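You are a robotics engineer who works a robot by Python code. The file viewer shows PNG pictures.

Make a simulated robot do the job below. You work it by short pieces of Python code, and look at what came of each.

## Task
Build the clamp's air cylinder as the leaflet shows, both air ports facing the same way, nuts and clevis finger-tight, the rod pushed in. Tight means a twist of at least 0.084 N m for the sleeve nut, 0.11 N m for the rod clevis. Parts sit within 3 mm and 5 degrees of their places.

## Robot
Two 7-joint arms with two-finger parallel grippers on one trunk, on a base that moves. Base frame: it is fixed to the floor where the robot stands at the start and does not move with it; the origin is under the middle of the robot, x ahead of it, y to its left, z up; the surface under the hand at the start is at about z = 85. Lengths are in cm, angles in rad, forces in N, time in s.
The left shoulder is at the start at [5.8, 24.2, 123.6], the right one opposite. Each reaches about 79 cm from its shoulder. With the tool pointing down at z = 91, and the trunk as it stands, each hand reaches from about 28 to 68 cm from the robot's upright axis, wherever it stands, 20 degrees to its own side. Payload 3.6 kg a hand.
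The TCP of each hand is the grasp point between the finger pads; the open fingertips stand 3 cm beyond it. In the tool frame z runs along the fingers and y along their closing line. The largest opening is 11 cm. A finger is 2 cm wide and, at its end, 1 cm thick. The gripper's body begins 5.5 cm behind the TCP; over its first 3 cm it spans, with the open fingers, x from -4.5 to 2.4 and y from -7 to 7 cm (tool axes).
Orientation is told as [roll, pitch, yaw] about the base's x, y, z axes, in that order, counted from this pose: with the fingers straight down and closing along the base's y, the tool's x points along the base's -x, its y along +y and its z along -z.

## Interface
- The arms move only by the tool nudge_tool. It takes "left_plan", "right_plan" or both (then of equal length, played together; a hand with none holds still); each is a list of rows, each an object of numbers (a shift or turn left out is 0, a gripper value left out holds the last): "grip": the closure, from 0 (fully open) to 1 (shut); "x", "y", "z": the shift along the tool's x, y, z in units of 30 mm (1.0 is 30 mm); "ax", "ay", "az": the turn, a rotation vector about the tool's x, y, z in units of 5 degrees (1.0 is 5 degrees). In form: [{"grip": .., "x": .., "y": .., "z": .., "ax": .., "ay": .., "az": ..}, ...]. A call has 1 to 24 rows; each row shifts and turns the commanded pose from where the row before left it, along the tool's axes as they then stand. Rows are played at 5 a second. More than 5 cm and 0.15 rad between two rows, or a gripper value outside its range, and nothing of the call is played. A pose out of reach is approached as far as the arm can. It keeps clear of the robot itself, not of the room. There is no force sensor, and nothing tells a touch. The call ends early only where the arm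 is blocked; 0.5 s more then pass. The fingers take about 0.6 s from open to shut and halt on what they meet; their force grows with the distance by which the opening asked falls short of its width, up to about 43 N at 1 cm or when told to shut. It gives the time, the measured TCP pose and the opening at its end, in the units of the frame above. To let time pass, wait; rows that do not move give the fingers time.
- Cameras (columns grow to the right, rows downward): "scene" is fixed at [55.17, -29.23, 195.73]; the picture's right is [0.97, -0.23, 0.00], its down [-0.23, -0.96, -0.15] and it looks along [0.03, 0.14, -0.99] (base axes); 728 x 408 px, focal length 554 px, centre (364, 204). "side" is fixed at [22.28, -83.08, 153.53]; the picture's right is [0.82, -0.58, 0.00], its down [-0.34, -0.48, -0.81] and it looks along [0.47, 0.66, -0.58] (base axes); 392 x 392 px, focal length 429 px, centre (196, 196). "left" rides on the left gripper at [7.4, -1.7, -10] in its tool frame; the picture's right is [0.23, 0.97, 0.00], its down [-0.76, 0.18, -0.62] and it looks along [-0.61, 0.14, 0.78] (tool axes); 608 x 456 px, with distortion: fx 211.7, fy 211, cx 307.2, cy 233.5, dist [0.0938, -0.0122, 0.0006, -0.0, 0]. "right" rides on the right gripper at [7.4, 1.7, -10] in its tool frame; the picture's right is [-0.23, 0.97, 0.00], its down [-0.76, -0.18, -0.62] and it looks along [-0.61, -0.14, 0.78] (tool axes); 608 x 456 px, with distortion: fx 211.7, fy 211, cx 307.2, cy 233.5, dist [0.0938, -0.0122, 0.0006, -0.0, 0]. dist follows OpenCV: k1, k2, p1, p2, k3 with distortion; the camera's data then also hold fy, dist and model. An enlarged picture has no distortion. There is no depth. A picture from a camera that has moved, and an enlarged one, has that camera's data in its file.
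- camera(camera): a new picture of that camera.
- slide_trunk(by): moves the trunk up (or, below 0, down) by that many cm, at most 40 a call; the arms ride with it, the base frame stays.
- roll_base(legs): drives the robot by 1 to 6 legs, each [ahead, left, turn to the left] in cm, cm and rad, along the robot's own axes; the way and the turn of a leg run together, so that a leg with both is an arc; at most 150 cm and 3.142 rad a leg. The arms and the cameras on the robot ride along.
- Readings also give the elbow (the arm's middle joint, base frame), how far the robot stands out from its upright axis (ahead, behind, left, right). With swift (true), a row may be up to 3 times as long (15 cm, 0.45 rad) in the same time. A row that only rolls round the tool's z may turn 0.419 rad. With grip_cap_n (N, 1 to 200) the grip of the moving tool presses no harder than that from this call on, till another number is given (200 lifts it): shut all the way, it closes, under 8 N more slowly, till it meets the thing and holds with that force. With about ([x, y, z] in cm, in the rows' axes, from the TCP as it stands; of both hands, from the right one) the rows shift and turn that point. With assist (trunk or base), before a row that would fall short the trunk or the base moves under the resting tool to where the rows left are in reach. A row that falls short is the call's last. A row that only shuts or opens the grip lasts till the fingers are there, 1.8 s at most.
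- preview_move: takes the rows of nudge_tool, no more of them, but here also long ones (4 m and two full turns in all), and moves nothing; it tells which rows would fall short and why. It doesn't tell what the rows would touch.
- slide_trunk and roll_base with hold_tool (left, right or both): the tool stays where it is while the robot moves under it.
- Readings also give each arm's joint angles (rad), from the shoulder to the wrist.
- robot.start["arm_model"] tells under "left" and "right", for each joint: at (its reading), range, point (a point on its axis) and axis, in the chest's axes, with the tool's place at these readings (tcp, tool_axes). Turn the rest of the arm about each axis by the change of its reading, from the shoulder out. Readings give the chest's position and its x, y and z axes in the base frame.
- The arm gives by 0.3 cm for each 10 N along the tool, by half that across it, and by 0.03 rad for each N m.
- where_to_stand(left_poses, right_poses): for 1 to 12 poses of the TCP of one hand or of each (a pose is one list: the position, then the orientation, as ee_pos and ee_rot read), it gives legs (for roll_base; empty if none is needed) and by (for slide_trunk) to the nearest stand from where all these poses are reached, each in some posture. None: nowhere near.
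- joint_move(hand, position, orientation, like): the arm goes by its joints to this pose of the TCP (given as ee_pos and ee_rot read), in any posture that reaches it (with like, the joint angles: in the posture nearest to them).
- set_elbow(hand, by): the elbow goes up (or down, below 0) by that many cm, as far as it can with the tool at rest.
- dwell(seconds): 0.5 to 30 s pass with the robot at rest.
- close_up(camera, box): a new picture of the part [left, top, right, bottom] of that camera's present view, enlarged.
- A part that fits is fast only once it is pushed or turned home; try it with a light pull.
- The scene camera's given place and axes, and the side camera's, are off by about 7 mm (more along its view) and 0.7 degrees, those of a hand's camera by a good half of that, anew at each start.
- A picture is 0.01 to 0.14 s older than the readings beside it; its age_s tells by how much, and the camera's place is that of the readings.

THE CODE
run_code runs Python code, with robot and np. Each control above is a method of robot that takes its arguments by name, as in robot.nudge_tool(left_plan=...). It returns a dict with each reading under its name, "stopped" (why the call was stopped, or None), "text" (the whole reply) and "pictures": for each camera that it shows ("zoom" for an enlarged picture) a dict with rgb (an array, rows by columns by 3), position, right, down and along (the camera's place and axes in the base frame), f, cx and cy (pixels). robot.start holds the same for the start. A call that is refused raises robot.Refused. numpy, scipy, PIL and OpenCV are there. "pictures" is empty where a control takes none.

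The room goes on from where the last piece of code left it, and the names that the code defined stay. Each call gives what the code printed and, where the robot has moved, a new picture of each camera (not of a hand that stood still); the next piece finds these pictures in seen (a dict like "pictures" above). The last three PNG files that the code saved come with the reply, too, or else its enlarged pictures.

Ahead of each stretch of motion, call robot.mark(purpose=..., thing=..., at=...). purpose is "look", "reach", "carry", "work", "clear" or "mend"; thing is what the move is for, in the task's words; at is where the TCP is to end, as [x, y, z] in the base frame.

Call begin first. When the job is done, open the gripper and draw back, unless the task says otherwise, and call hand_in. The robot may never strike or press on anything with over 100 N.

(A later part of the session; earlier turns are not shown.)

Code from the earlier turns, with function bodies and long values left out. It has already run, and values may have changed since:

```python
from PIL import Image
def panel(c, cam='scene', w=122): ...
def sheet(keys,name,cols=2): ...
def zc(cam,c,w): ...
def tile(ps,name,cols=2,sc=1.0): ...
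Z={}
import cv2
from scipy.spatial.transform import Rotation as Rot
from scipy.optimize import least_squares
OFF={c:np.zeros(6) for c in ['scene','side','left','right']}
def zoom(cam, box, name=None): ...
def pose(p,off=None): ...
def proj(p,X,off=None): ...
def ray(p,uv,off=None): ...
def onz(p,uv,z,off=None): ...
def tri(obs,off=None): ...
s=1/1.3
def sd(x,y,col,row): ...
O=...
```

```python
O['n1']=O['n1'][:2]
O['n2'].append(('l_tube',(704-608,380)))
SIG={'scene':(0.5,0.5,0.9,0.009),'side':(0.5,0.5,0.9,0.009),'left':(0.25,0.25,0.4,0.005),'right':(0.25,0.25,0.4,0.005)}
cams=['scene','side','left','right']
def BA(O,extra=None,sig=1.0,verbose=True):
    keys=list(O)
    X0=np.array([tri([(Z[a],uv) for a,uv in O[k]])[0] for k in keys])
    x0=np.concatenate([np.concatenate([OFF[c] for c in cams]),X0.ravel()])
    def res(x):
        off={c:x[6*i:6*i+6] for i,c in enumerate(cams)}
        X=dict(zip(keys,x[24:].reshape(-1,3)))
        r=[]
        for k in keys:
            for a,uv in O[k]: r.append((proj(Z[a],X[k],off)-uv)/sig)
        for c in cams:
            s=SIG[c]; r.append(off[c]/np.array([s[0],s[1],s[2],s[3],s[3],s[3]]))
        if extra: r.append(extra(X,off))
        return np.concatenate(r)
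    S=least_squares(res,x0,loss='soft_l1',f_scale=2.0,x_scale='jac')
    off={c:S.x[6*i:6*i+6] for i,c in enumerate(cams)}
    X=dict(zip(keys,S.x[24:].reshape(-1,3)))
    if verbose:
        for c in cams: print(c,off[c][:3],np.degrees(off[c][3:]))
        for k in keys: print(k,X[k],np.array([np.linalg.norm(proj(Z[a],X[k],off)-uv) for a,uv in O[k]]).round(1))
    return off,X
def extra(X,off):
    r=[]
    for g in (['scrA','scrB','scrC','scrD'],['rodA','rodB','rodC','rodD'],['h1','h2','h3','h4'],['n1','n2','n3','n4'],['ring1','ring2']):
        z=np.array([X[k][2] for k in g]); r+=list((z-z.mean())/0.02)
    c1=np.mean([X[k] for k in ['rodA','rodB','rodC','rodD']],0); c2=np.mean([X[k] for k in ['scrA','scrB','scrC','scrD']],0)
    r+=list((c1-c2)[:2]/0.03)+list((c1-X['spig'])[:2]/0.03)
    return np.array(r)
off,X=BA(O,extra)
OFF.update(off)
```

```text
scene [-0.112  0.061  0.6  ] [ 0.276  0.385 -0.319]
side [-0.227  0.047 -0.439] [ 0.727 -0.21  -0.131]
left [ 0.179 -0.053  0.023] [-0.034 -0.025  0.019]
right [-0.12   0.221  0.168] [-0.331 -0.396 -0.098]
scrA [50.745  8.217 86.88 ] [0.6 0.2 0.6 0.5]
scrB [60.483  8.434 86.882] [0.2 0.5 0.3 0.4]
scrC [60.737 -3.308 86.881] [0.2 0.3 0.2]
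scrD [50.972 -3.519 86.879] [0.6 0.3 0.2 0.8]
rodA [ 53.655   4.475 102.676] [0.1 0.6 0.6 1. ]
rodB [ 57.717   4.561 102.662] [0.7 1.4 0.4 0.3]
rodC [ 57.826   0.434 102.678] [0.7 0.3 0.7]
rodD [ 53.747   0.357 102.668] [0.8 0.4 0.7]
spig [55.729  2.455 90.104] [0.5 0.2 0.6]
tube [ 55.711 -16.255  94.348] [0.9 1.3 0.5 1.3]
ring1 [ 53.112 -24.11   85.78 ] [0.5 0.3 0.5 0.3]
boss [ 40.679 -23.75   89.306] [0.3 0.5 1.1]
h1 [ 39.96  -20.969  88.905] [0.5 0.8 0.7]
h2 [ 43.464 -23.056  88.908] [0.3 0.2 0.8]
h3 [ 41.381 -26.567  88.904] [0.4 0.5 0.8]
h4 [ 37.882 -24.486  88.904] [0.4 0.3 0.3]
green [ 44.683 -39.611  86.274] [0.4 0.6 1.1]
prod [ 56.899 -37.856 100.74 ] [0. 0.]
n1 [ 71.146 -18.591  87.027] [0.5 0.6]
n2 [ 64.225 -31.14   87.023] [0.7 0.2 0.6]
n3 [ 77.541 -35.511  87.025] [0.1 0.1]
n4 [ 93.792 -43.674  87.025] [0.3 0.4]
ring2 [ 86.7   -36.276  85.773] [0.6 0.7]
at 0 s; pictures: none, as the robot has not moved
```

```python
from scipy.ndimage import map_coordinates, gaussian_filter
from PIL import ImageDraw
def circ(c,r,n=72,a0=0,a1=360,ax=None):
    a=np.radians(np.linspace(a0,a1,n,endpoint=False))
    P=np.stack([r*np.cos(a),r*np.sin(a),0*a],-1)
    if ax is not None: P=P@ax.T
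    return np.asarray(c,float)+P
def edges(p,uv,nrm,w=5,sign=0,sm=0.8):
    im=gaussian_filter(p['rgb'].astype(float),(sm,sm,0))
    t=np.arange(-w,w+0.01,0.25)
    pts=uv[:,None,:]+t[None,:,None]*nrm[:,None,:]-0.5
    v=np.stack([map_coordinates(im[...,c],[pts[...,1],pts[...,0]],order=1,mode='nearest') for c in range(3)],-1)
    g=v[:,4:]-v[:,:-4]; tt=t[2:-2]
    m=np.linalg.norm(g,axis=-1) if sign==0 else np.maximum(sign*g.sum(-1),0)/1.732
    m=gaussian_filter(m,(0,1.5))
    i=m.argmax(1); st=m[np.arange(len(i)),i]
    ok=(i>0)&(i<len(tt)-1)&(uv[:,0]>3)&(uv[:,1]>3)&(uv[:,0]<im.shape[1]-3)&(uv[:,1]<im.shape[0]-3)
    return uv+tt[i][:,None]*nrm, st*ok
def fitc(p,c,r,w=5,sign=0,a0=0,a1=360,it=3,fixr=False,minst=2.0,ax=None,ret=False):
    c=np.array(c,float); A=np.eye(3) if ax is None else ax
    for k in range(it):
        uv=proj(p,circ(c,r,90,a0,a1,ax)); uv2=proj(p,circ(c,r,90,a0+0.5,a1+0.5,ax)); uv3=proj(p,circ(c,r*1.01,90,a0,a1,ax))
        T=uv2-uv; N=np.stack([T[:,1],-T[:,0]],-1); N/=np.linalg.norm(N,axis=1,keepdims=True); N*=np.sign(((uv3-uv)*N).sum(1))[:,None]
        e,st=edges(p,uv,N,max(w/(1+0.5*k),2.5),sign); ok=st>minst
        ee=e[ok];NN=N[ok]
        def res(x):
            cc=c+A@np.array([x[0],x[1],0]); rr=r if fixr else r+x[2]
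            return np.append(((proj(p,circ(cc,rr,90,a0,a1,ax))[ok]-ee)*NN).sum(1),x[2]*1e-3)
        S=least_squares(res,np.zeros(3),loss='cauchy',f_scale=0.5)
        c=c+A@np.array([S.x[0],S.x[1],0]); r=r if fixr else r+S.x[2]
    q=np.median(np.abs(S.fun))
    return c,r,q,int(ok.sum())
def draw(p,curves=(),pts=(),sc=2,crop=None):
    im=Image.fromarray(p['rgb']).resize((p['rgb'].shape[1]*sc,p['rgb'].shape[0]*sc),Image.BICUBIC); d=ImageDraw.Draw(im)
    for cv in curves:
        for u in proj(p,cv)*sc: d.point((u[0]-.5,u[1]-.5),fill=(255,0,0))
    for X_ in pts:
        u=proj(p,X_)*sc; d.line([u[0]-4,u[1],u[0]+4,u[1]],fill=(255,0,255)); d.line([u[0],u[1]-4,u[0],u[1]+4],fill=(255,0,255))
    if crop: im=im.crop([v*sc for v in crop])
    return im
for nm,pk,k,r in [('tubeOD','sc_tube','tube',2.3),('tubeID','sc_tube','tube',2.0),('ringOD','sc_tube','ring1',1.9),('ringID','sc_tube','ring1',0.9),('spig','sc_base','spig',1.9),('bossOD','sc_cap','boss',1.05),('bossID','sc_cap','boss',0.85),('h1','sc_cap','h1',0.37),('h3','sc_cap','h3',0.37),('greenOD','sc_pist','green',1.48),('greenID','sc_pist','green',0.85),('nutID','sc_n2','n3',0.35),('nutID','sd_n2','n3',0.35),('tubeOD','l_tube','tube',2.3),('tubeID','l_tube','tube',2.0),('ringOD','l_tube','ring1',1.9),('ring2','sc_n2','ring2',1.9),('ring2','sc_n2','ring2',0.9)]:
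    print(nm,pk,fitc(Z[pk],X[k],r,3))
def zat(p,uv,xy):
    C,d=ray(p,uv); t=((np.array(xy)-C[:2])@d[:2])/(d[:2]@d[:2]); return (C+t*d)
def near(p,xy,r):
    C,_=pose(p); v=C[:2]-np.array(xy); return np.array(xy)+r*v/np.linalg.norm(v)
print('tube bottom',zat(Z['sd_tube'],sd(733,478,1,0),near(Z['sd_tube'],X['tube'][:2],2.3)))
print('ring bottom',zat(Z['sd_ring'],sd(1271,824,2,1),near(Z['sd_tube'],X['ring1'][:2],1.9)))
print('green bottom',zat(Z['sd_green'],sd(760,840,1,1),near(Z['sd_tube'],X['green'][:2],1.48)))
print('piston bottom',zat(Z['sd_pist'],sd(250,973,0,1),near(Z['sd_tube'],X['prod'][:2],1.95)))
print('piston top',zat(Z['sd_pist'],sd(250,937,0,1),near(Z['sd_tube'],X['prod'][:2],1.95)))
print('shoulder',zat(Z['sd_pist'],sd(258,628,0,1),near(Z['sd_tube'],X['prod'][:2],0.8)))
for q in [(1149,314),(1368,301),(1174,151),(1386,140)]: print('capcorner',onz(Z['sd_cap'],sd(*q,2,0),88.905))
P=onz(Z['sd_cap'],sd(1149,314,2,0),88.905); print('cap bottom',zat(Z['sd_cap'],sd(1165,392,2,0),P[:2]))
Z['sd_fl']=zc('side',(50,45),80);Z['sd_fr']=zc('side',(33,150),80)
Z['sc_fl']=zc('scene',(235,55),190)
tile([Z['sd_fl'],Z['sd_fr'],Z['sc_fl']],'a.png',2,1.3)
```

```text
tubeOD sc_tube (array([ 55.739, -16.275,  94.348]), np.float64(2.311593448493199), np.float64(0.014703729278527219), 88)
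tubeID sc_tube (array([ 55.733, -16.29 ,  94.348]), np.float64(1.9876021947018159), np.float64(0.0367407961539139), 77)
ringOD sc_tube (array([ 53.113, -24.14 ,  85.78 ]), np.float64(1.8401876534236887), np.float64(0.006694551363537089), 90)
ringID sc_tube (array([ 53.105, -24.155,  85.78 ]), np.float64(0.9127913038018011), np.float64(0.24146322180019075), 90)
spig sc_base (array([55.726,  2.397, 90.104]), np.float64(1.9396498518535858), np.float64(0.21418520400321317), 63)
bossOD sc_cap (array([ 40.688, -23.798,  89.306]), np.float64(1.0210111537722462), np.float64(0.24119648435681157), 90)
bossID sc_cap (array([ 40.675, -23.771,  89.306]), np.float64(0.8247257954008049), np.float64(0.013625356561131565), 90)
h1 sc_cap (array([ 39.953, -20.98 ,  88.905]), np.float64(0.365634292602771), np.float64(0.0035077454863336496), 90)
h3 sc_cap (array([ 41.39 , -26.575,  88.904]), np.float64(0.3663757507897251), np.float64(0.0011991629014518987), 90)
greenOD sc_pist (array([ 44.679, -39.629,  86.274]), np.float64(1.440463703306699), np.float64(0.028676903373528247), 89)
greenID sc_pist (array([ 44.673, -39.634,  86.274]), np.float64(0.838806195052166), np.float64(0.009770957046678859), 90)
nutID sc_n2 (array([ 77.56 , -35.527,  87.025]), np.float64(0.3317592204446522), np.float64(0.004387492460134367), 90)
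nutID sd_n2 (array([ 77.535, -35.555,  87.025]), np.float64(0.32088736372651294), np.float64(0.23743943415235688), 90)
tubeOD l_tube (array([ 55.779, -16.25 ,  94.348]), np.float64(2.3100447094324594), np.float64(0.017049902977789796), 90)
tubeID l_tube (array([ 55.712, -16.239,  94.348]), np.float64(2.022806971170629), np.float64(0.3091790643035348), 76)
ringOD l_tube (array([ 53.178, -24.131,  85.78 ]), np.float64(1.8399869674267564), np.float64(0.01849267408581517), 90)
ring2 sc_n2 (array([ 86.719, -36.295,  85.773]), np.float64(1.839549364995969), np.float64(0.013227591019413969), 90)
ring2 sc_n2 (array([ 86.691, -36.298,  85.773]), np.float64(0.9047032704654117), np.float64(0.20926027873693712), 90)
tube bottom [ 54.58  -18.261  85.526]
ring bottom [ 52.119 -25.735  85.493]
green bottom [ 43.892 -40.867  85.449]
piston bottom [ 55.748 -39.43   85.58 ]
piston top [ 55.725 -39.413  87.255]
shoulder [ 56.425 -38.5    99.104]
capcorner [ 36.928 -24.782  88.905]
capcorner [ 41.593 -27.54   88.905]
capcorner [ 39.695 -19.975  88.905]
capcorner [ 44.442 -22.822  88.905]
cap bottom [ 36.909 -24.777  85.979]
Traceback (most recent call last):
  File "code7", line 56, in <module>
    Z['sd_fl']=zc('side',(50,45),80);Z['sd_fr']=zc('side',(33,150),80)
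                                                ~~^^^^^^^^^^^^^^^^^^^^
  File "code3", line 5, in zc
    return zoom(cam,[c[0]-w/2,c[1]-h/2,c[0]+w/2,c[1]+h/2])
  File "code5", line 4, in zoom
    r = robot.close_up(camera=cam, box=[float(b) for b in box])
Refused: -7.0 is not a number from 0 to 392
at 0 s; pictures: 036_zoom.png
```

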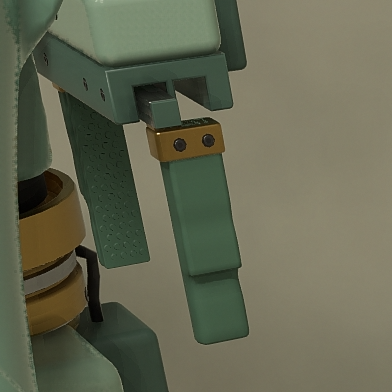

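```python
SZ={'scene':(728,408),'side':(392,392),'left':(608,456),'right':(608,456)}
def zc(cam,c,w):
    W,H=SZ[cam]; h=w*H/W
    x=min(max(c[0]-w/2,0),W-w); y=min(max(c[1]-h/2,0),H-h)
    return zoom(cam,[x,y,min(x+w,W),min(y+h,H)])
Z['sd_fr']=zc('side',(33,150),80)
Z['sc_fl']=zc('scene',(235,55),190)
Z['sc_fr']=zc('scene',(165,305),230)
tile([Z['sd_fl'],Z['sd_fr']],'a.png',2,1.8)
tile([Z['sc_fl'],Z['sc_fr']],'b.png',1,1.5)
Z['r_f1']=zc('right',(190,255),170);Z['r_f2']=zc('right',(460,225),200)
Z['l_f1']=zc('left',(150,225),200);Z['l_f2']=zc('left',(425,255),170)
tile([Z[k] for k in ['r_f1','r_f2','l_f1','l_f2']],'c.png',2,1.2)
```

```text
at 0 s; pictures: a.png, b.png, c.png
```

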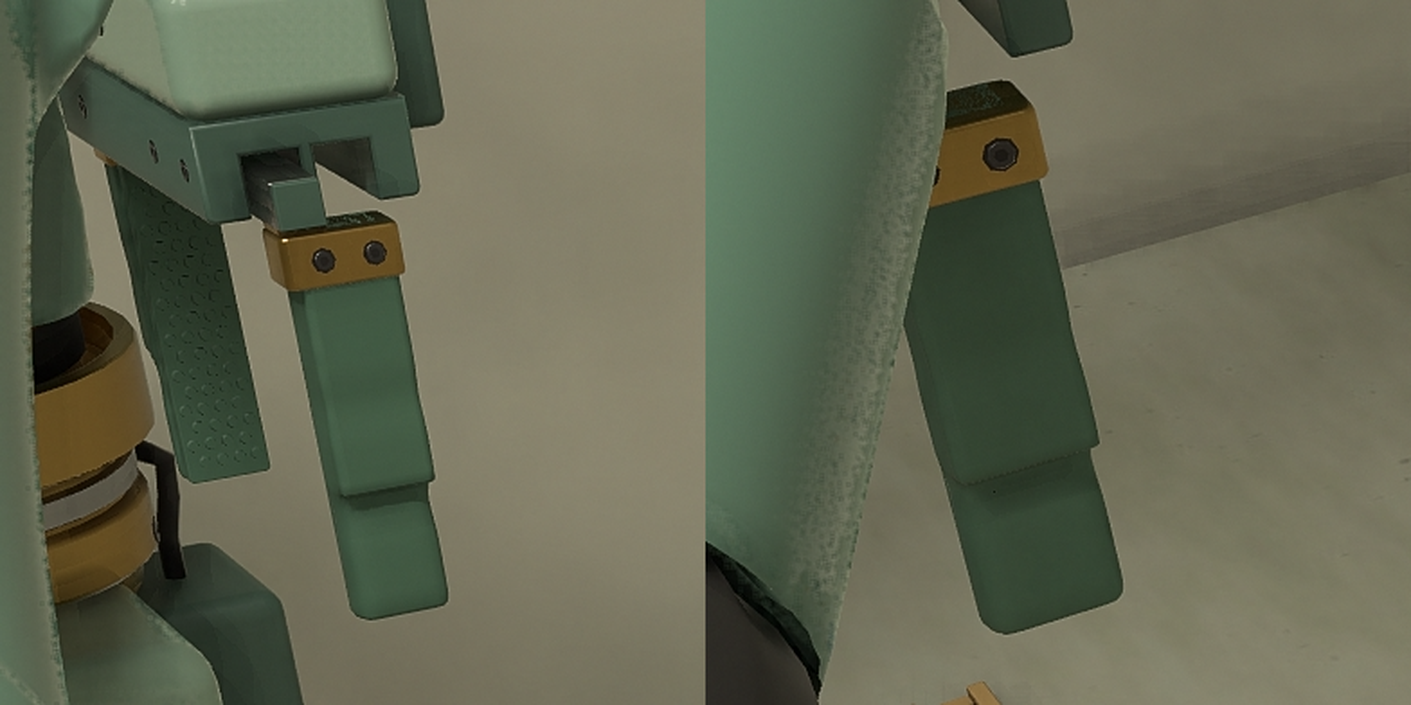

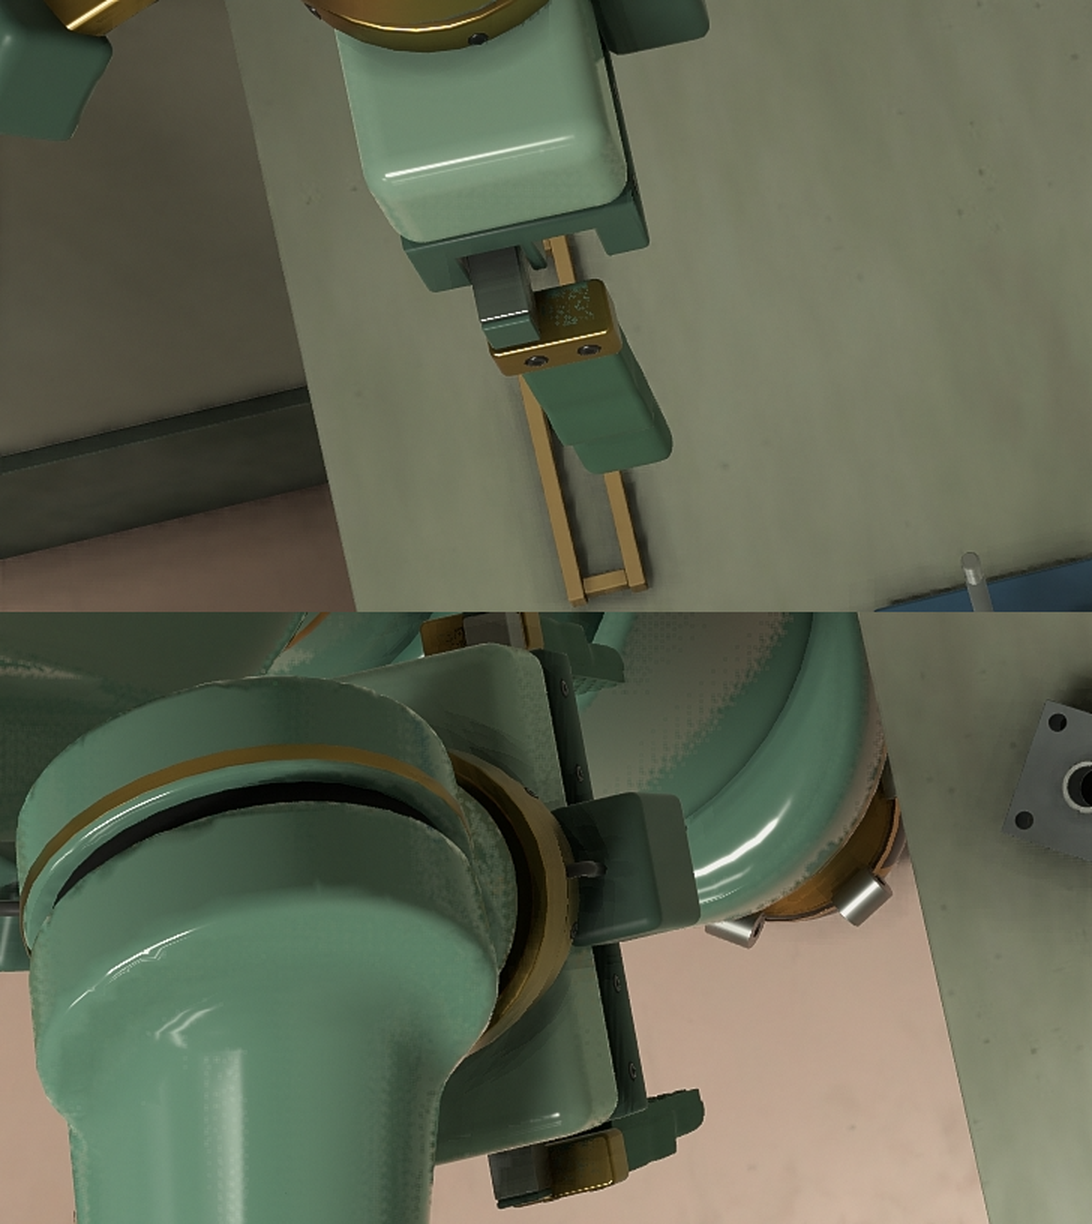

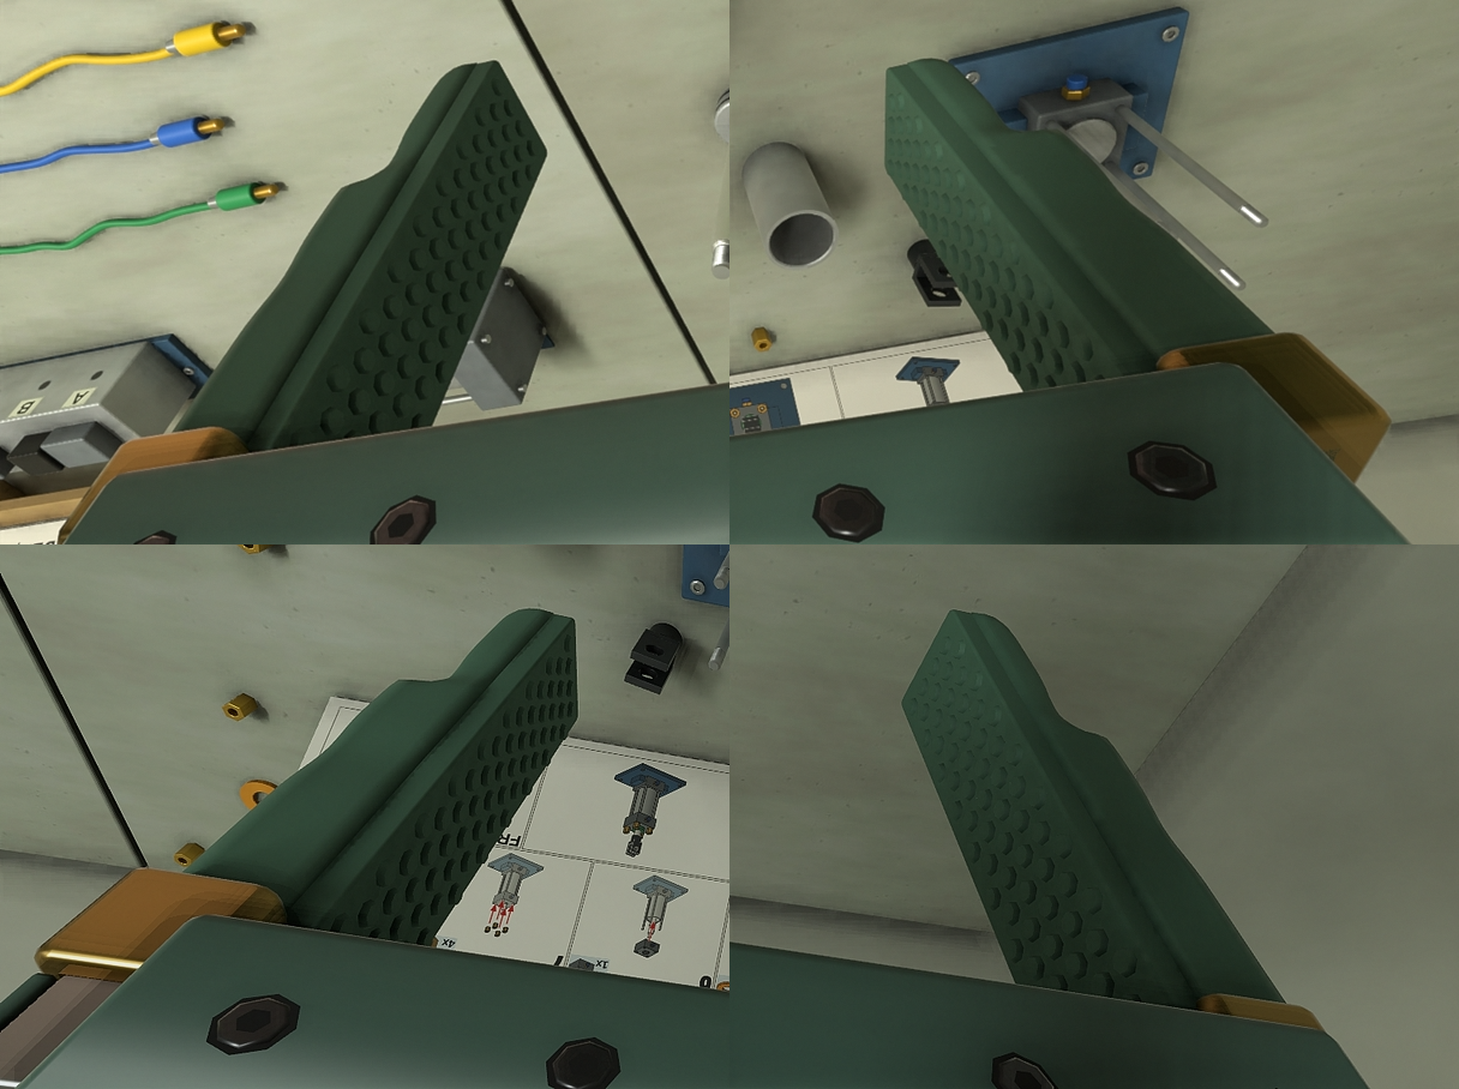

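```python
R0=np.diag([-1.,1,-1])
def Rt(rpy): return Rot.from_euler('xyz',rpy).as_matrix()@R0
def rpy_of(R): return Rot.from_matrix(R@R0).as_euler('xyz')
ST=dict(robot.start)
def tool(h,st=None):
    st=ST if st is None else st
    return np.array(st[h+'_ee_pos'],float),Rt(st[h+'_ee_rot'])
def onplane_tool(p,uv,h,axis,val,off=None,st=None):
    P,R=tool(h,st); C,d=ray(p,uv,off); C=(C-P)@R; d=d@R
    return C+d*(val-C[axis])/d[axis]
ZERO={c:np.zeros(6) for c in cams}
def q(x,y,col,row): return (x/1.2-608*col,y/1.2-456*row)
FP={'r_f1':[q(497,61,0,0),q(547,153,0,0)],'r_f2':[q(886,68,1,0),q(885,163,1,0)],'l_f1':[q(575,617,0,1),q(577,712,0,1)],'l_f2':[q(951,610,1,1),q(902,705,1,1)]}
for o in (ZERO,OFF):
  for k,v in FP.items():
    h='right' if k[0]=='r' else 'left'; y=-5.5 if k[-1]=='1' else 5.5
    print(k,[onplane_tool(Z[k],uv,h,1,y,o) for uv in v])
print('outline on x=1')
for uv in [(490,60),(465,63),(445,72),(415,120),(388,170),(343,187),(310,235),(280,285),(245,330),(180,425)]: print(onplane_tool(Z['r_f1'],q(*uv,0,0),'right',0,0.95))
for uv in [(900,64),(935,60),(960,70),(985,110),(1010,133),(1060,136),(1100,168),(1150,222),(1200,265),(1270,330)]: print(onplane_tool(Z['r_f2'],q(*uv,1,0),'right',0,0.95))
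for c in cams:
    p=dict(robot.start['pictures'][c]);p['cam']=c;Z['st_'+c]=p
for nm,uv in [('table front',(180,0)),('table front',(266,405)),('back edge',(595,338)),('back edge',(568,240)),('leaf bottom',(459,264)),('leaf bottom',(407,68)),('seam',(330,407))]: print(nm,onz(Z['st_scene'],uv,85.45))
print('leaf top',tri([(Z['st_scene'],(586,233)),(Z['st_side'],(311,131))]))
Z['sc_wall']=zc('scene',(575,300),240);Z['sd_wall']=zc('side',(330,230),124)
tile([Z['sc_wall'],Z['sd_wall']],'a.png',2,1.2)
```

```text
r_f1 [array([ 1.056, -5.5  ,  3.019]), array([-0.894, -5.5  ,  3.03 ])]
r_f2 [array([1.677, 5.5  , 1.81 ]), array([-0.01 ,  5.5  ,  1.775])]
l_f1 [array([ 1.724, -5.5  ,  1.353]), array([ 0.106, -5.5  ,  1.315])]
l_f2 [array([0.778, 5.5  , 3.215]), array([-1.225,  5.5  ,  3.162])]
r_f1 [array([ 1.036, -5.5  ,  2.41 ]), array([-0.829, -5.5  ,  2.403])]
r_f2 [array([0.916, 5.5  , 2.748]), array([-0.915,  5.5  ,  2.719])]
l_f1 [array([ 1.54 , -5.5  ,  1.902]), array([-0.148, -5.5  ,  1.859])]
l_f2 [array([0.98 , 5.5  , 2.963]), array([-0.979,  5.5  ,  2.912])]
outline on x=1
[ 0.95  -5.751  2.672]
[ 0.95  -6.224  2.755]
[ 0.95  -6.519  2.587]
[ 0.95  -6.501  1.225]
[ 0.95  -6.409 -0.021]
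[ 0.95  -7.012 -0.231]
[ 0.95  -7.017 -1.221]
[ 0.95  -6.952 -2.148]
[ 0.95  -7.019 -2.866]
[ 0.95  -7.021 -4.191]
[0.95  5.718 2.716]
[0.95  6.239 2.59 ]
[0.95  6.44  2.057]
[0.95  6.281 0.66 ]
[ 0.95   6.319 -0.094]
[ 0.95   6.826 -0.413]
[ 0.95   6.889 -1.315]
[ 0.95   6.826 -2.533]
[ 0.95   6.867 -3.374]
[ 0.95   6.877 -4.42 ]
table front [31.393 38.05  85.45 ]
table front [ 32.897 -46.514  85.45 ]
back edge [ 97.331 -48.603  85.45 ]
back edge [ 97.488 -29.151  85.45 ]
leaf bottom [ 75.173 -28.918  85.45 ]
leaf bottom [74.687 12.799 85.45 ]
seam [ 44.626 -49.589  85.45 ]
leaf top (array([ 90.157, -28.808, 112.211]), array([0.095, 0.095]))
at 0 s; pictures: a.png
```

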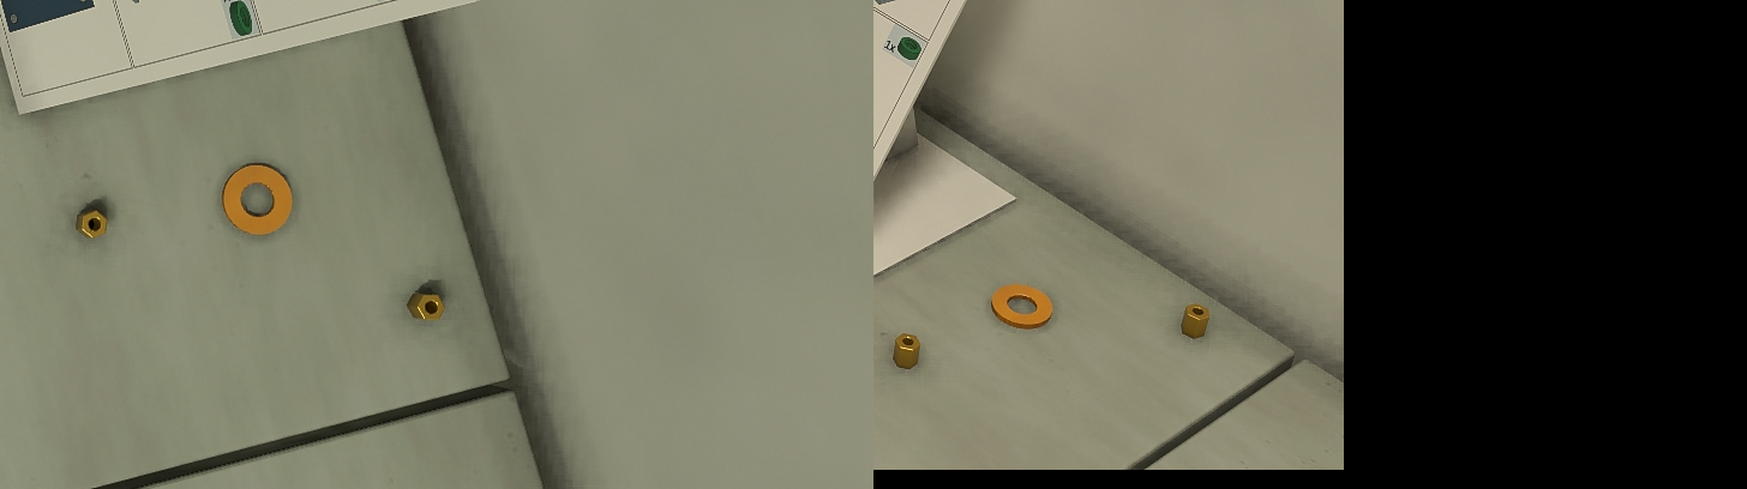

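```python
def grid(p,step=50,sc=1):
    im=Image.fromarray(p['rgb']) if isinstance(p,dict) else p
    return im
def gam(p,g=0.6):
    return Image.fromarray((255*(p['rgb']/255.)**g).astype(np.uint8))
Z['r_t1']=zc('right',(225,220),70);Z['r_t2']=zc('right',(402,182),70)
Z['l_t1']=zc('left',(210,183),70);Z['l_t2']=zc('left',(387,221),70)
tile([gam(Z[k]) for k in ['r_t1','r_t2','l_t1','l_t2']],'a.png',2,1.2)
im=Image.fromarray(Z['st_left']['rgb']);a=np.clip((Z['st_left']['rgb'].astype(float)-70)*2.5,0,255).astype(np.uint8)
b=np.clip((Z['st_side']['rgb'].astype(float)-70)*2.5,0,255).astype(np.uint8)
tile([Image.fromarray(a),Image.fromarray(b)],'b.png',2,1.4)
```

```text
at 0 s; pictures: a.png, b.png
```

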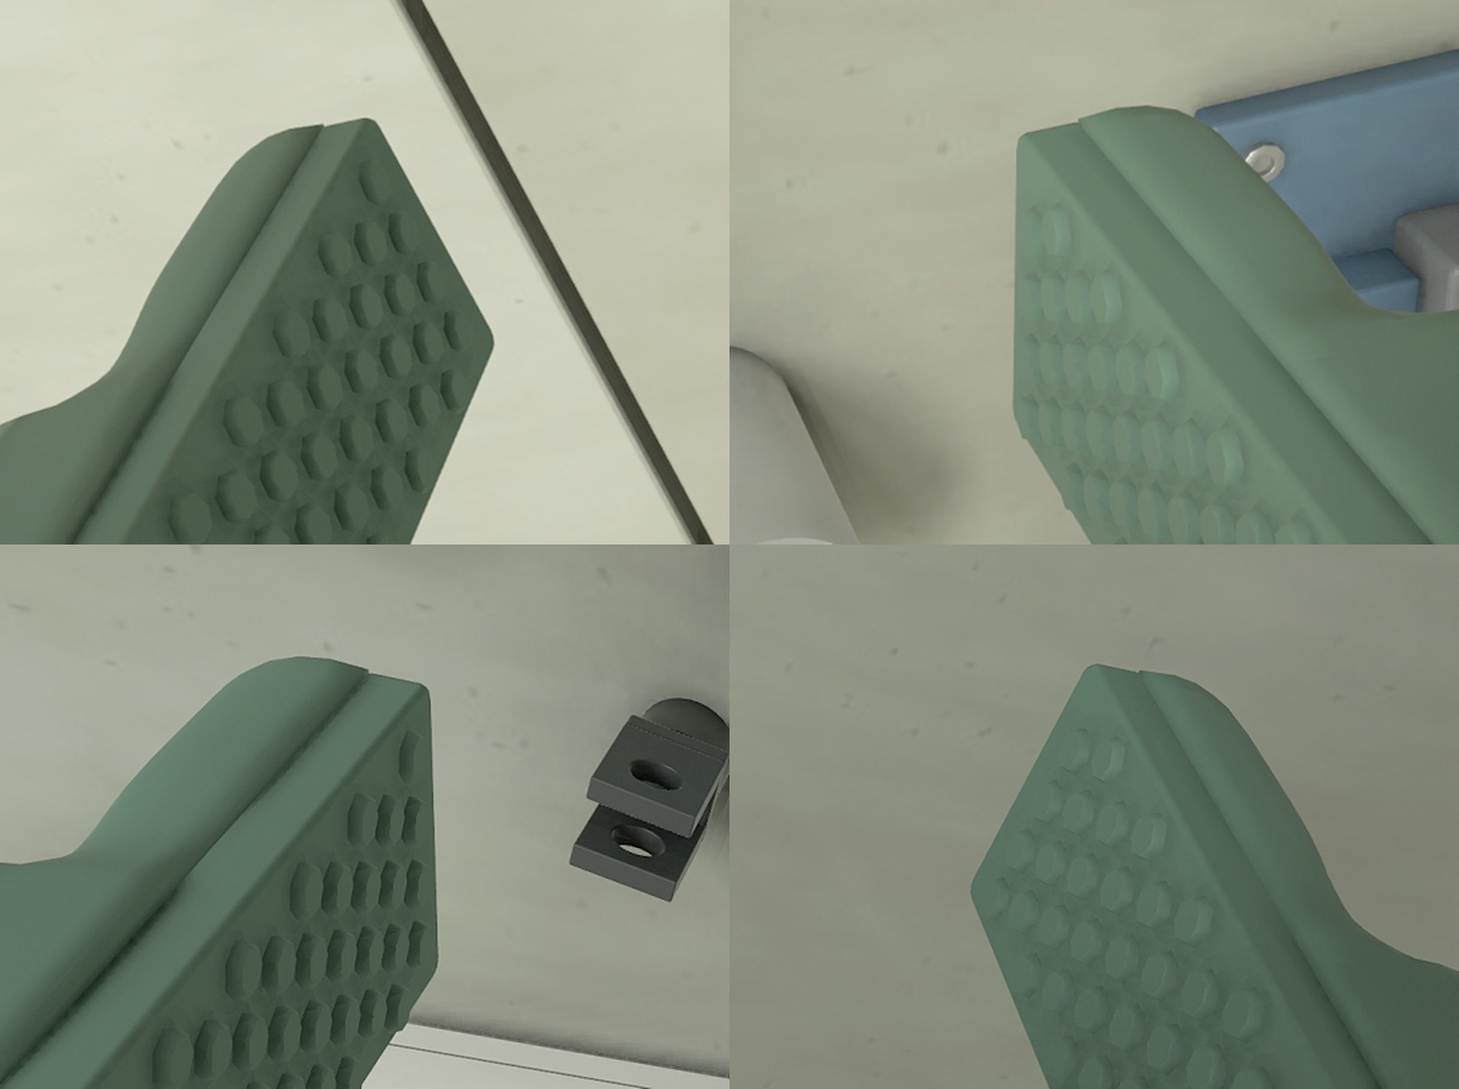

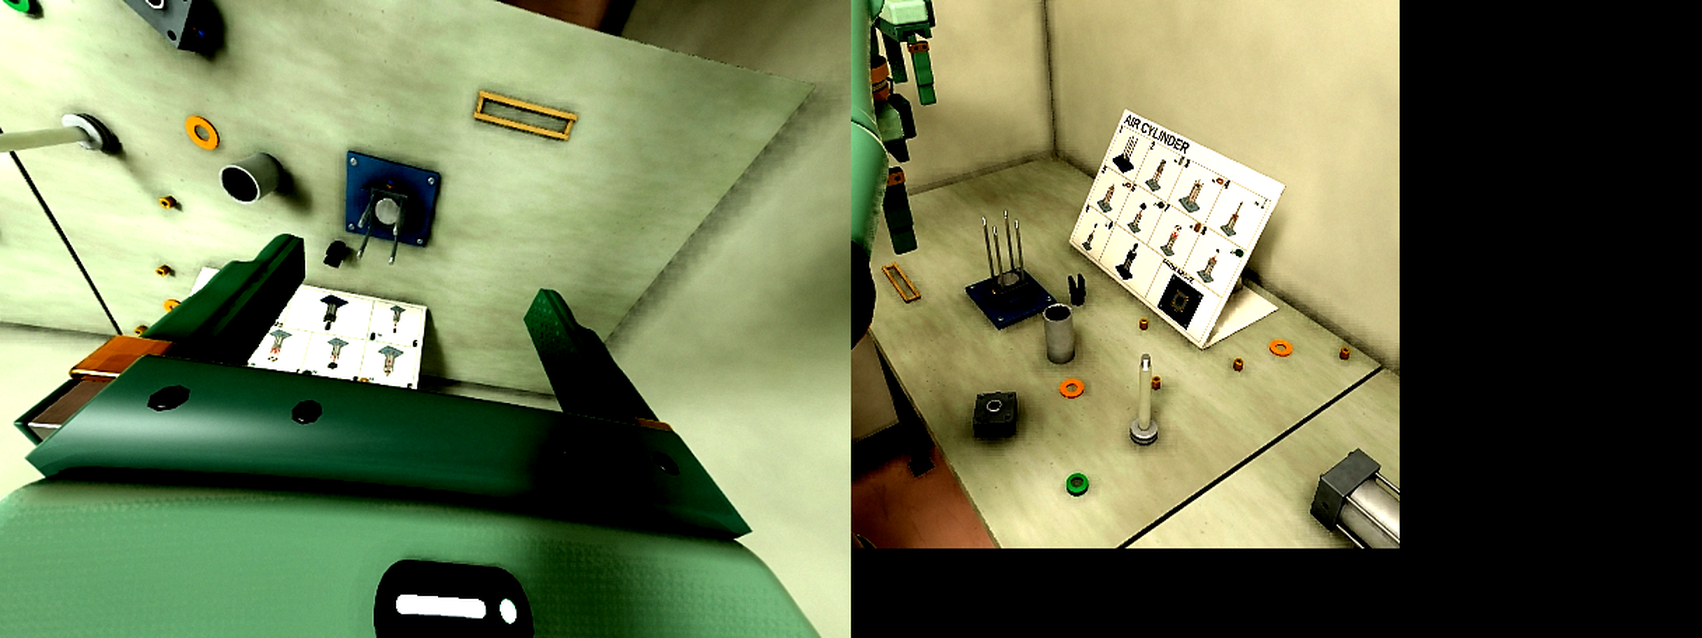

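```python
FT=[('r_t1','right',-1,[q(371,116,0,0),q(496,343,0,0)]),('r_t2','right',1,[q(1017,134,1,0),q(1013,414,1,0)]),('l_t1','left',-1,[q(429,683,0,1),q(439,973,0,1)]),('l_t2','left',1,[q(1092,661,1,1),q(969,890,1,1)])]
# camera pose in the tool frame from the readings
for h in ['left','right']:
    P,R=tool(h,robot.start);p=Z['st_'+h]
    print(h,(p['position']-P)@R,p['right']@R,p['down']@R,p['along']@R)
START=dict(robot.start)
def ftres(off,w=0.97,d=0.05,zt=3.0):
    r=[]
    for pk,h,s_,uvs in FT:
        P,R=tool(h,START)
        for x,uv in zip((w,-w),uvs): r+=list(proj(Z[pk],P+R@np.array([x,s_*(5.5+d),zt]),off)-uv)
    return np.array(r)
def extra2(X,off): return np.concatenate([extra(X,off),ftres(off)/6])
off,X=BA(O,extra2)
print(ftres(off))
OFF.update(off)
print(onz(Z['st_side'],(146,112),85.3), onz(Z['st_left'],(813/1.4,86/1.4),85.3))
```

```text
left [ 7.274 -1.765 -9.989] [0.225 0.974 0.   ] [-0.762  0.177 -0.623] [-0.607  0.14   0.782]
right [  7.382   1.783 -10.029] [-0.226  0.974 -0.002] [-0.762 -0.178 -0.622] [-0.606 -0.14   0.783]
scene [0.018 0.01  0.632] [ 0.274  0.401 -0.23 ]
side [-0.194  0.326 -0.49 ] [ 0.703 -0.14  -0.076]
left [ 0.356 -0.102  0.394] [-0.005 -0.075  0.087]
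right [-0.04  -0.013  0.413] [-0.348 -0.439 -0.02 ]
scrA [50.926  8.43  86.311] [0.6 0.3 0.5 0.5]
scrB [60.712  8.633 86.314] [0.1 0.5 0.4 0.4]
scrC [60.949 -3.168 86.312] [0.2 0.3 0.2]
scrD [51.136 -3.365 86.311] [0.6 0.3 0.2 0.8]
rodA [ 53.846   4.665 102.189] [0.1 0.7 0.6 1. ]
rodB [ 57.927   4.745 102.175] [0.7 1.4 0.3 0.3]
rodC [ 58.031   0.599 102.191] [0.7 0.3 0.7]
rodD [ 53.932   0.528 102.182] [0.8 0.4 0.7]
spig [55.926  2.632 89.549] [0.5 0.2 0.7]
tube [ 55.88  -16.169  93.815] [0.9 1.3 0.4 1.3]
ring1 [ 53.255 -24.06   85.205] [0.4 0.3 0.5 0.3]
boss [ 40.759 -23.68   88.756] [0.4 0.5 1.1]
h1 [ 40.04  -20.885  88.352] [0.5 0.8 0.7]
h2 [ 43.559 -22.987  88.355] [0.3 0.2 0.7]
h3 [ 41.46  -26.512  88.352] [0.4 0.5 0.8]
h4 [ 37.947 -24.415  88.352] [0.3 0.3 0.3]
green [ 44.759 -39.625  85.707] [0.5 0.6 1.1]
prod [ 57.038 -37.882 100.251] [0.1 0.1]
n1 [ 71.388 -18.543  86.456] [0.5 0.6]
n2 [ 64.414 -31.141  86.451] [0.8 0.1 0.6]
n3 [ 77.79  -35.559  86.454] [0.1 0.1]
n4 [ 94.11  -43.789  86.453] [0.3 0.3]
ring2 [ 86.993 -36.343  85.197] [0.7 0.7]
[ 0.46  -1.217 -0.271 -1.458 -0.045 -1.594 -0.076  2.645  1.019  2.05   0.195 -2.111 -1.204  0.278  0.137 -0.053]
[94.533 53.543 85.3  ] [31.302 53.144 85.3  ]
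at 0 s; pictures: none, as the robot has not moved
```

```python
def wts(l=None,r=None):
    kw={}
    if l: kw['left_poses']=[[float(v) for v in x] for x in l]
    if r: kw['right_poses']=[[float(v) for v in x] for x in r]
    o=robot.where_to_stand(**kw); return o['text']
for nm,ps in [('near',[[55.9,-16.2,94,0,0,0],[53.3,-24,88,0,0,0],[55.9,2.6,120,0,0,0],[55.9,2.6,99,0,0,0],[57,-38,100,0,0,0],[40.8,-23.7,89,0,0,0],[44.8,-39.6,88,0,0,0],[64.4,-31,88,0,0,0]]),
  ('n1',[[71.4,-18.5,88,0,0,0]]),('n3',[[77.8,-35.6,88,0,0,0]]),('ring2',[[87,-36.3,88,0,0,0]]),('n4',[[94.1,-43.8,88,0,0,0]]),('n4 tilt',[[93,-43.8,88,0,-0.5,0]]),('n4+cyl',[[94.1,-43.8,88,0,0,0],[55.9,2.6,110,0,0,0]])]:
    print(nm,wts(r=ps))
```

```text
near legs: [[15.0, 7.5, 0.0]]
by: 0.0
n1 legs: [[15.0, 0.0, 0.0]]
by: -10.0
n3 legs: [[22.5, -7.5, 0.0], [0.0, 0.0, 0.262]]
by: 0.0
ring2 legs: [[22.5, -15.0, 0.0], [0.0, 0.0, 1.047]]
by: 0.0
n4 legs: [[22.5, -15.0, 0.0], [0.0, 0.0, 1.047]]
by: 0.0
n4 tilt legs: [[22.5, -15.0, 0.0], [0.0, 0.0, 0.524]]
by: 0.0
n4+cyl legs: [[22.5, -15.0, 0.0], [0.0, 0.0, 1.047]]
by: 0.0
at 0 s; pictures: scene, side
```

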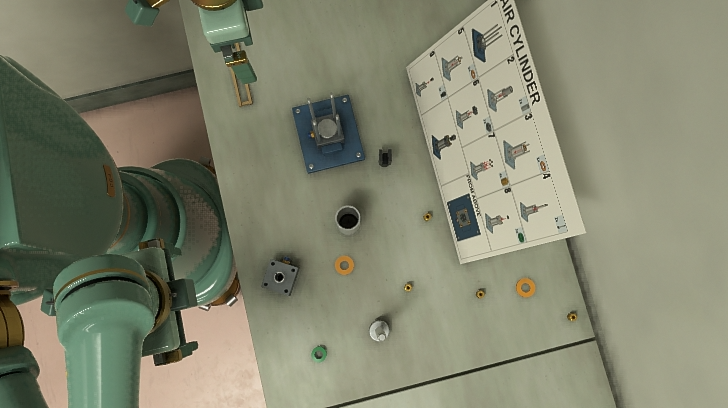

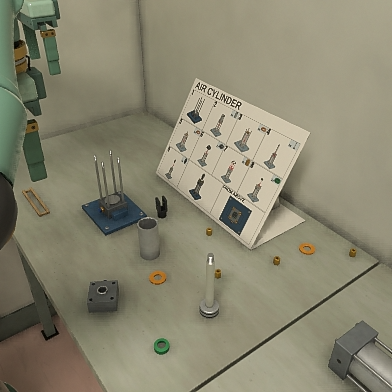

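```python
AM=robot.start['arm_model']
def fk(h,qq,all_=False):
    m=AM[h]; R=np.eye(3); t=np.zeros(3); pts=[];axs=[]
    for i in range(7):
        a=np.array(m['axis'][i]);a=a/np.linalg.norm(a); p=np.array(m['point'][i])
        pts.append(R@p+t); axs.append(R@a)
        Ri=Rot.from_rotvec(a*(qq[i]-m['at'][i])).as_matrix()
        t=t+R@(p-Ri@p); R=R@Ri
    P=R@np.array(m['tcp'])+t; T=R@np.array(m['tool_axes']).T
    return (P,T,np.array(pts),np.array(axs)) if all_ else (P,T)
def chest(st): return np.array(st['chest position'],float),np.array(st['chest axes'],float).T
def chest_at(x,y,hd,dz=0):
    C,R=chest(START); b=START['robot x, y, heading']; Rz=Rot.from_euler('z',hd).as_matrix()
    return Rz@(C-np.array([b[0],b[1],0]))+np.array([x,y,dz]),Rz@R
def ik(h,P,R,q0,ch,it=60,free7=False):
    C,Rc=ch; Pl=Rc.T@(np.array(P,float)-C); Rl=Rc.T@R; qq=np.array(q0,float); lim=np.array(AM[h]['range'],float)
    if free7: lim[6]=[-99,99]
    for k in range(it):
        p,T,pts,axs=fk(h,qq,True)
        e=np.concatenate([(Pl-p)/20,Rot.from_matrix(Rl@T.T).as_rotvec()])
        if np.linalg.norm(e)<1e-4: break
        J=np.concatenate([np.cross(axs,p-pts).T/20,axs.T])
        act=np.ones(7)
        for _ in range(3):
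            Ja=J*act; dq=Ja.T@np.linalg.solve(Ja@Ja.T+1e-3*np.eye(6),e)
            bad=((qq<=lim[:,0]+1e-6)&(dq<0))|((qq>=lim[:,1]-1e-6)&(dq>0))
            if not bad.any(): break
            act[bad]=0
        dq*=min(1,0.3/max(np.abs(dq).max(),1e-9))
        qq=np.clip(qq+dq,lim[:,0],lim[:,1])
    return qq,np.linalg.norm(e[:3])*20,np.linalg.norm(e[3:])
for h in ['left','right']:
    C,Rc=chest(START);p,T,pts,axs=fk(h,START[h+'_joint angles'],True);print(C+Rc@p,rpy_of(Rc@T));print(pts@Rc.T+C)
def Ry(yaw_deg): return Rt([0,0,np.radians(yaw_deg)])
T_={'tube':(55.9,-16.2,94),'ring1':(53.3,-24,88),'cylhi':(55.9,2.6,121),'cyl':(55.9,2.6,105),'cyllo':(55.9,2.6,99),'pist':(57,-38,100),'cap':(40.8,-23.7,89),'green':(44.8,-39.6,88),'n2':(64.4,-31,88),'n1':(71.4,-18.5,88),'n3':(77.8,-35.6,88),'ring2':(87,-36.3,88),'n4':(94.1,-43.8,88),'clev':(64,-5,91)}
def survey(x,y,hd,dz=0,h='right',yaw=0):
    ch=chest_at(x,y,hd,dz); print('stand',x,y,hd,dz)
    for k,P in T_.items():
        qq,e1,e2=ik(h,P,Ry(yaw),START[h+'_joint angles'],ch,free7=True)
        el=ch[0]+ch[1]@fk(h,qq,True)[2][3]
        print('  %-6s'%k,qq.round(2),'%.1f %.2f'%(e1,e2),el.round(0))
survey(0,0,0);survey(15,0,0);survey(20,-10,0.6);survey(22,-14,1.0)
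```

```text
[ 46.899   7.029 127.57 ] [-0.001  0.     0.001]
[[  5.741  17.35  123.456]
 [  5.741  24.15  123.457]
 [ 13.277  26.958 128.247]
 [ 31.724  30.719 139.693]
 [ 38.024  24.103 142.851]
 [ 46.899   7.048 146.568]
 [ 46.904   7.042 141.066]]
[ 32.451 -25.288 125.275] [ 0.001 -0.001 -0.002]
[[  5.741 -17.38  123.453]
 [  5.741 -24.19  123.452]
 [  9.943 -32.233 125.738]
 [ 21.637 -49.551 132.717]
 [ 26.538 -42.691 137.434]
 [ 32.428 -25.305 144.272]
 [ 32.432 -25.3   138.771]]
stand 0 0 0 0
  tube   [ 1.47  0.45 -1.56  1.26 -2.25  1.72 -2.85] 0.0 0.00 [ 34. -35. 117.]
  ring1  [ 1.35  0.65 -1.57  1.35 -2.25  1.57 -2.87] 0.0 0.00 [ 31. -40. 115.]
  cylhi  [ 2.01 -0.2  -1.62  0.56 -2.09  2.23 -3.16] 0.0 0.00 [ 34. -15. 133.]
  cyl    [ 1.69 -0.07 -1.57  0.86 -2.19  1.92 -2.83] 0.0 0.00 [ 37. -19. 124.]
  cyllo  [ 1.57 -0.08 -1.57  0.84 -2.22  1.82 -2.79] 0.0 0.00 [ 36. -19. 120.]
  pist   [ 1.61  0.82 -1.62  1.16 -2.12  1.77 -3.35] 0.0 0.00 [ 29. -45. 122.]
  cap    [ 1.3   0.92 -1.62  1.95 -2.39  1.6  -2.53] 0.0 0.00 [ 25. -47. 116.]
  green  [ 1.36  1.13 -1.68  1.64 -2.14  1.41 -2.99] 0.0 0.00 [ 21. -51. 118.]
  n2     [ 1.4   0.13 -1.68  0.03 -1.88  1.53 -3.69] 1.3 0.01 [ 36. -25. 115.]
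  n1     [ 1.41 -0.06 -1.64  0.03 -1.97  1.53 -3.49] 7.8 0.02 [ 35. -19. 115.]
  n3     [ 1.41  0.17 -1.64  0.03 -1.87  1.5  -3.73] 14.3 0.05 [ 36. -27. 115.]
  ring2  [ 1.44  0.35 -1.66  0.43 -1.88  1.41 -3.47] 22.0 0.11 [ 35. -32. 116.]
  n4     [ 1.46  0.41 -1.67  0.41 -1.86  1.41 -3.56] 29.9 0.13 [ 35. -34. 117.]
  clev   [ 1.44 -0.29 -1.66  0.03 -2.03  1.6  -3.28] 2.7 0.01 [ 34. -12. 117.]
stand 15 0 0 0
  tube   [ 1.41  0.73 -1.59  1.99 -2.39  1.77 -2.42] 0.0 0.00 [ 45. -43. 117.]
  ring1  [ 1.26  0.96 -1.64  2.03 -2.44  1.58 -2.47] 0.0 0.00 [ 39. -48. 115.]
  cylhi  [ 1.98  0.12 -1.41  1.54 -2.06  2.22 -2.46] 0.0 0.00 [ 50. -25. 133.]
  cyl    [ 1.65  0.16 -1.53  1.69 -2.24  1.97 -2.26] 0.0 0.00 [ 52. -26. 123.]
  cyllo  [ 1.53  0.16 -1.58  1.67 -2.32  1.88 -2.22] 0.0 0.00 [ 52. -26. 119.]
  pist   [ 1.61  1.27 -1.63  1.92 -2.18  1.75 -3.03] 0.0 0.00 [ 33. -53. 122.]
  cap    [ 1.18  1.13 -1.74  2.47 -2.69  1.64 -2.21] 0.0 0.00 [ 34. -51. 115.]
  green  [ 1.34  1.51 -1.85  2.17 -2.32  1.29 -2.74] 0.0 0.00 [ 25. -55. 121.]
  n2     [ 1.34  0.88 -1.6   1.53 -2.22  1.51 -2.89] 0.0 0.00 [ 41. -46. 116.]
  n1     [ 1.36  0.44 -1.57  1.14 -2.25  1.59 -2.89] 0.0 0.00 [ 49. -35. 114.]
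  n3     [ 1.4   0.24 -1.6   0.11 -1.95  1.53 -3.73] 0.4 0.00 [ 50. -29. 115.]
  ring2  [ 1.41  0.2  -1.66  0.03 -1.84  1.51 -3.75] 9.0 0.04 [ 51. -27. 115.]
  n4     [ 1.42  0.49 -1.68  0.48 -1.78  1.21 -3.48] 14.2 0.22 [ 49. -36. 116.]
  clev   [ 1.4   0.28 -1.6   1.42 -2.35  1.71 -2.5 ] 0.0 0.00 [ 50. -30. 115.]
stand 20 -10 0.6 0
  tube   [ 1.49  1.21 -1.87  2.51 -2.46  1.63 -1.67] 0.6 0.03 [ 65. -42. 120.]
  ring1  [ 1.68  1.39 -2.47  2.51 -2.67  1.28 -1.59] 1.2 0.04 [ 62. -48. 121.]
  cylhi  [ 1.91  0.52 -1.28  1.97 -2.09  2.36 -1.88] 0.0 0.00 [ 68. -22. 131.]
  cyl    [ 1.57  0.57 -1.43  2.13 -2.31  2.08 -1.69] 0.0 0.00 [ 69. -23. 121.]
  cyllo  [ 1.44  0.57 -1.51  2.11 -2.42  1.98 -1.66] 0.0 0.00 [ 69. -23. 117.]
  pist   [ 2.01  2.36 -1.92  2.51 -2.48  2.11 -3.08] 1.0 0.05 [ 36. -57. 116.]
  cap    [ 1.43  0.72 -2.57  2.51 -2.86  1.32 -0.85] 6.6 0.20 [ 68. -30. 115.]
  green  [ 1.6   2.57 -2.5   2.51 -2.66  1.17 -2.72] 1.6 0.05 [ 28. -56. 123.]
  n2     [ 1.4   1.69 -1.97  2.25 -2.35  1.22 -2.21] 0.0 0.00 [ 55. -53. 123.]
  n1     [ 1.26  1.26 -1.64  1.98 -2.29  1.42 -2.16] 0.0 0.00 [ 64. -44. 118.]
  n3     [ 1.61  1.56 -2.05  1.71 -1.99  1.22 -2.7 ] 0.0 0.00 [ 58. -51. 122.]
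  ring2  [ 1.55  1.32 -1.99  1.23 -1.75  1.23 -3.01] 0.0 0.00 [ 63. -45. 121.]
  n4     [ 1.29  0.89 -2.16  0.11 -1.12  1.48 -3.83] 0.5 0.01 [ 67. -35. 114.]
  clev   [ 1.27  0.87 -1.55  2.05 -2.46  1.73 -1.88] 0.0 0.00 [ 68. -33. 115.]
stand 22 -14 1.0 0
  tube   [ 2.01  1.54 -2.57  2.51 -2.31  1.43 -1.56] 4.7 0.21 [ 73. -36. 122.]
  ring1  [ 1.44  1.82 -2.57  2.51 -2.83  0.98 -1.41] 4.4 0.14 [ 67. -44. 123.]
  cylhi  [ 1.89  0.86 -1.18  2.23 -2.05  2.45 -1.61] 0.0 0.00 [ 75. -16. 129.]
  cyl    [ 1.5   0.94 -1.36  2.41 -2.3   2.09 -1.4 ] 0.0 0.00 [ 76. -18. 120.]
  cyllo  [ 1.36  0.94 -1.45  2.39 -2.44  1.97 -1.36] 0.0 0.00 [ 76. -18. 117.]
  pist   [ 0.34  2.57 -2.    2.51  0.04  0.13 -4.18] 2.2 0.10 [ 58. -39. 147.]
  cap    [ 1.18 -0.16 -2.57  2.51 -2.86  1.88  0.2 ] 6.0 0.31 [ 54.   3. 107.]
  green  [ 1.08  2.57 -2.57  2.51 -2.52  0.6  -2.22] 4.5 0.17 [ 49. -51. 136.]
  n2     [ 1.66  2.41 -2.32  2.42 -2.54  1.29 -2.34] 0.0 0.00 [ 52. -53. 122.]
  n1     [ 1.46  1.78 -2.05  2.25 -2.34  1.21 -1.88] 0.0 0.00 [ 69. -43. 123.]
  n3     [ 2.    2.37 -2.18  1.94 -2.39  1.56 -2.91] 0.0 0.00 [ 55. -51. 115.]
  ring2  [ 2.2   2.16 -2.24  1.55 -2.33  1.61 -3.11] 0.0 0.00 [ 61. -48. 114.]
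  n4     [ 2.51  2.04 -2.33  0.97 -2.36  1.66 -3.55] 0.0 0.00 [ 66. -44. 113.]
  clev   [ 1.2   1.32 -1.6   2.34 -2.47  1.56 -1.52] 0.0 0.00 [ 75. -30. 119.]
at 0 s; pictures: none, as the robot has not moved
```

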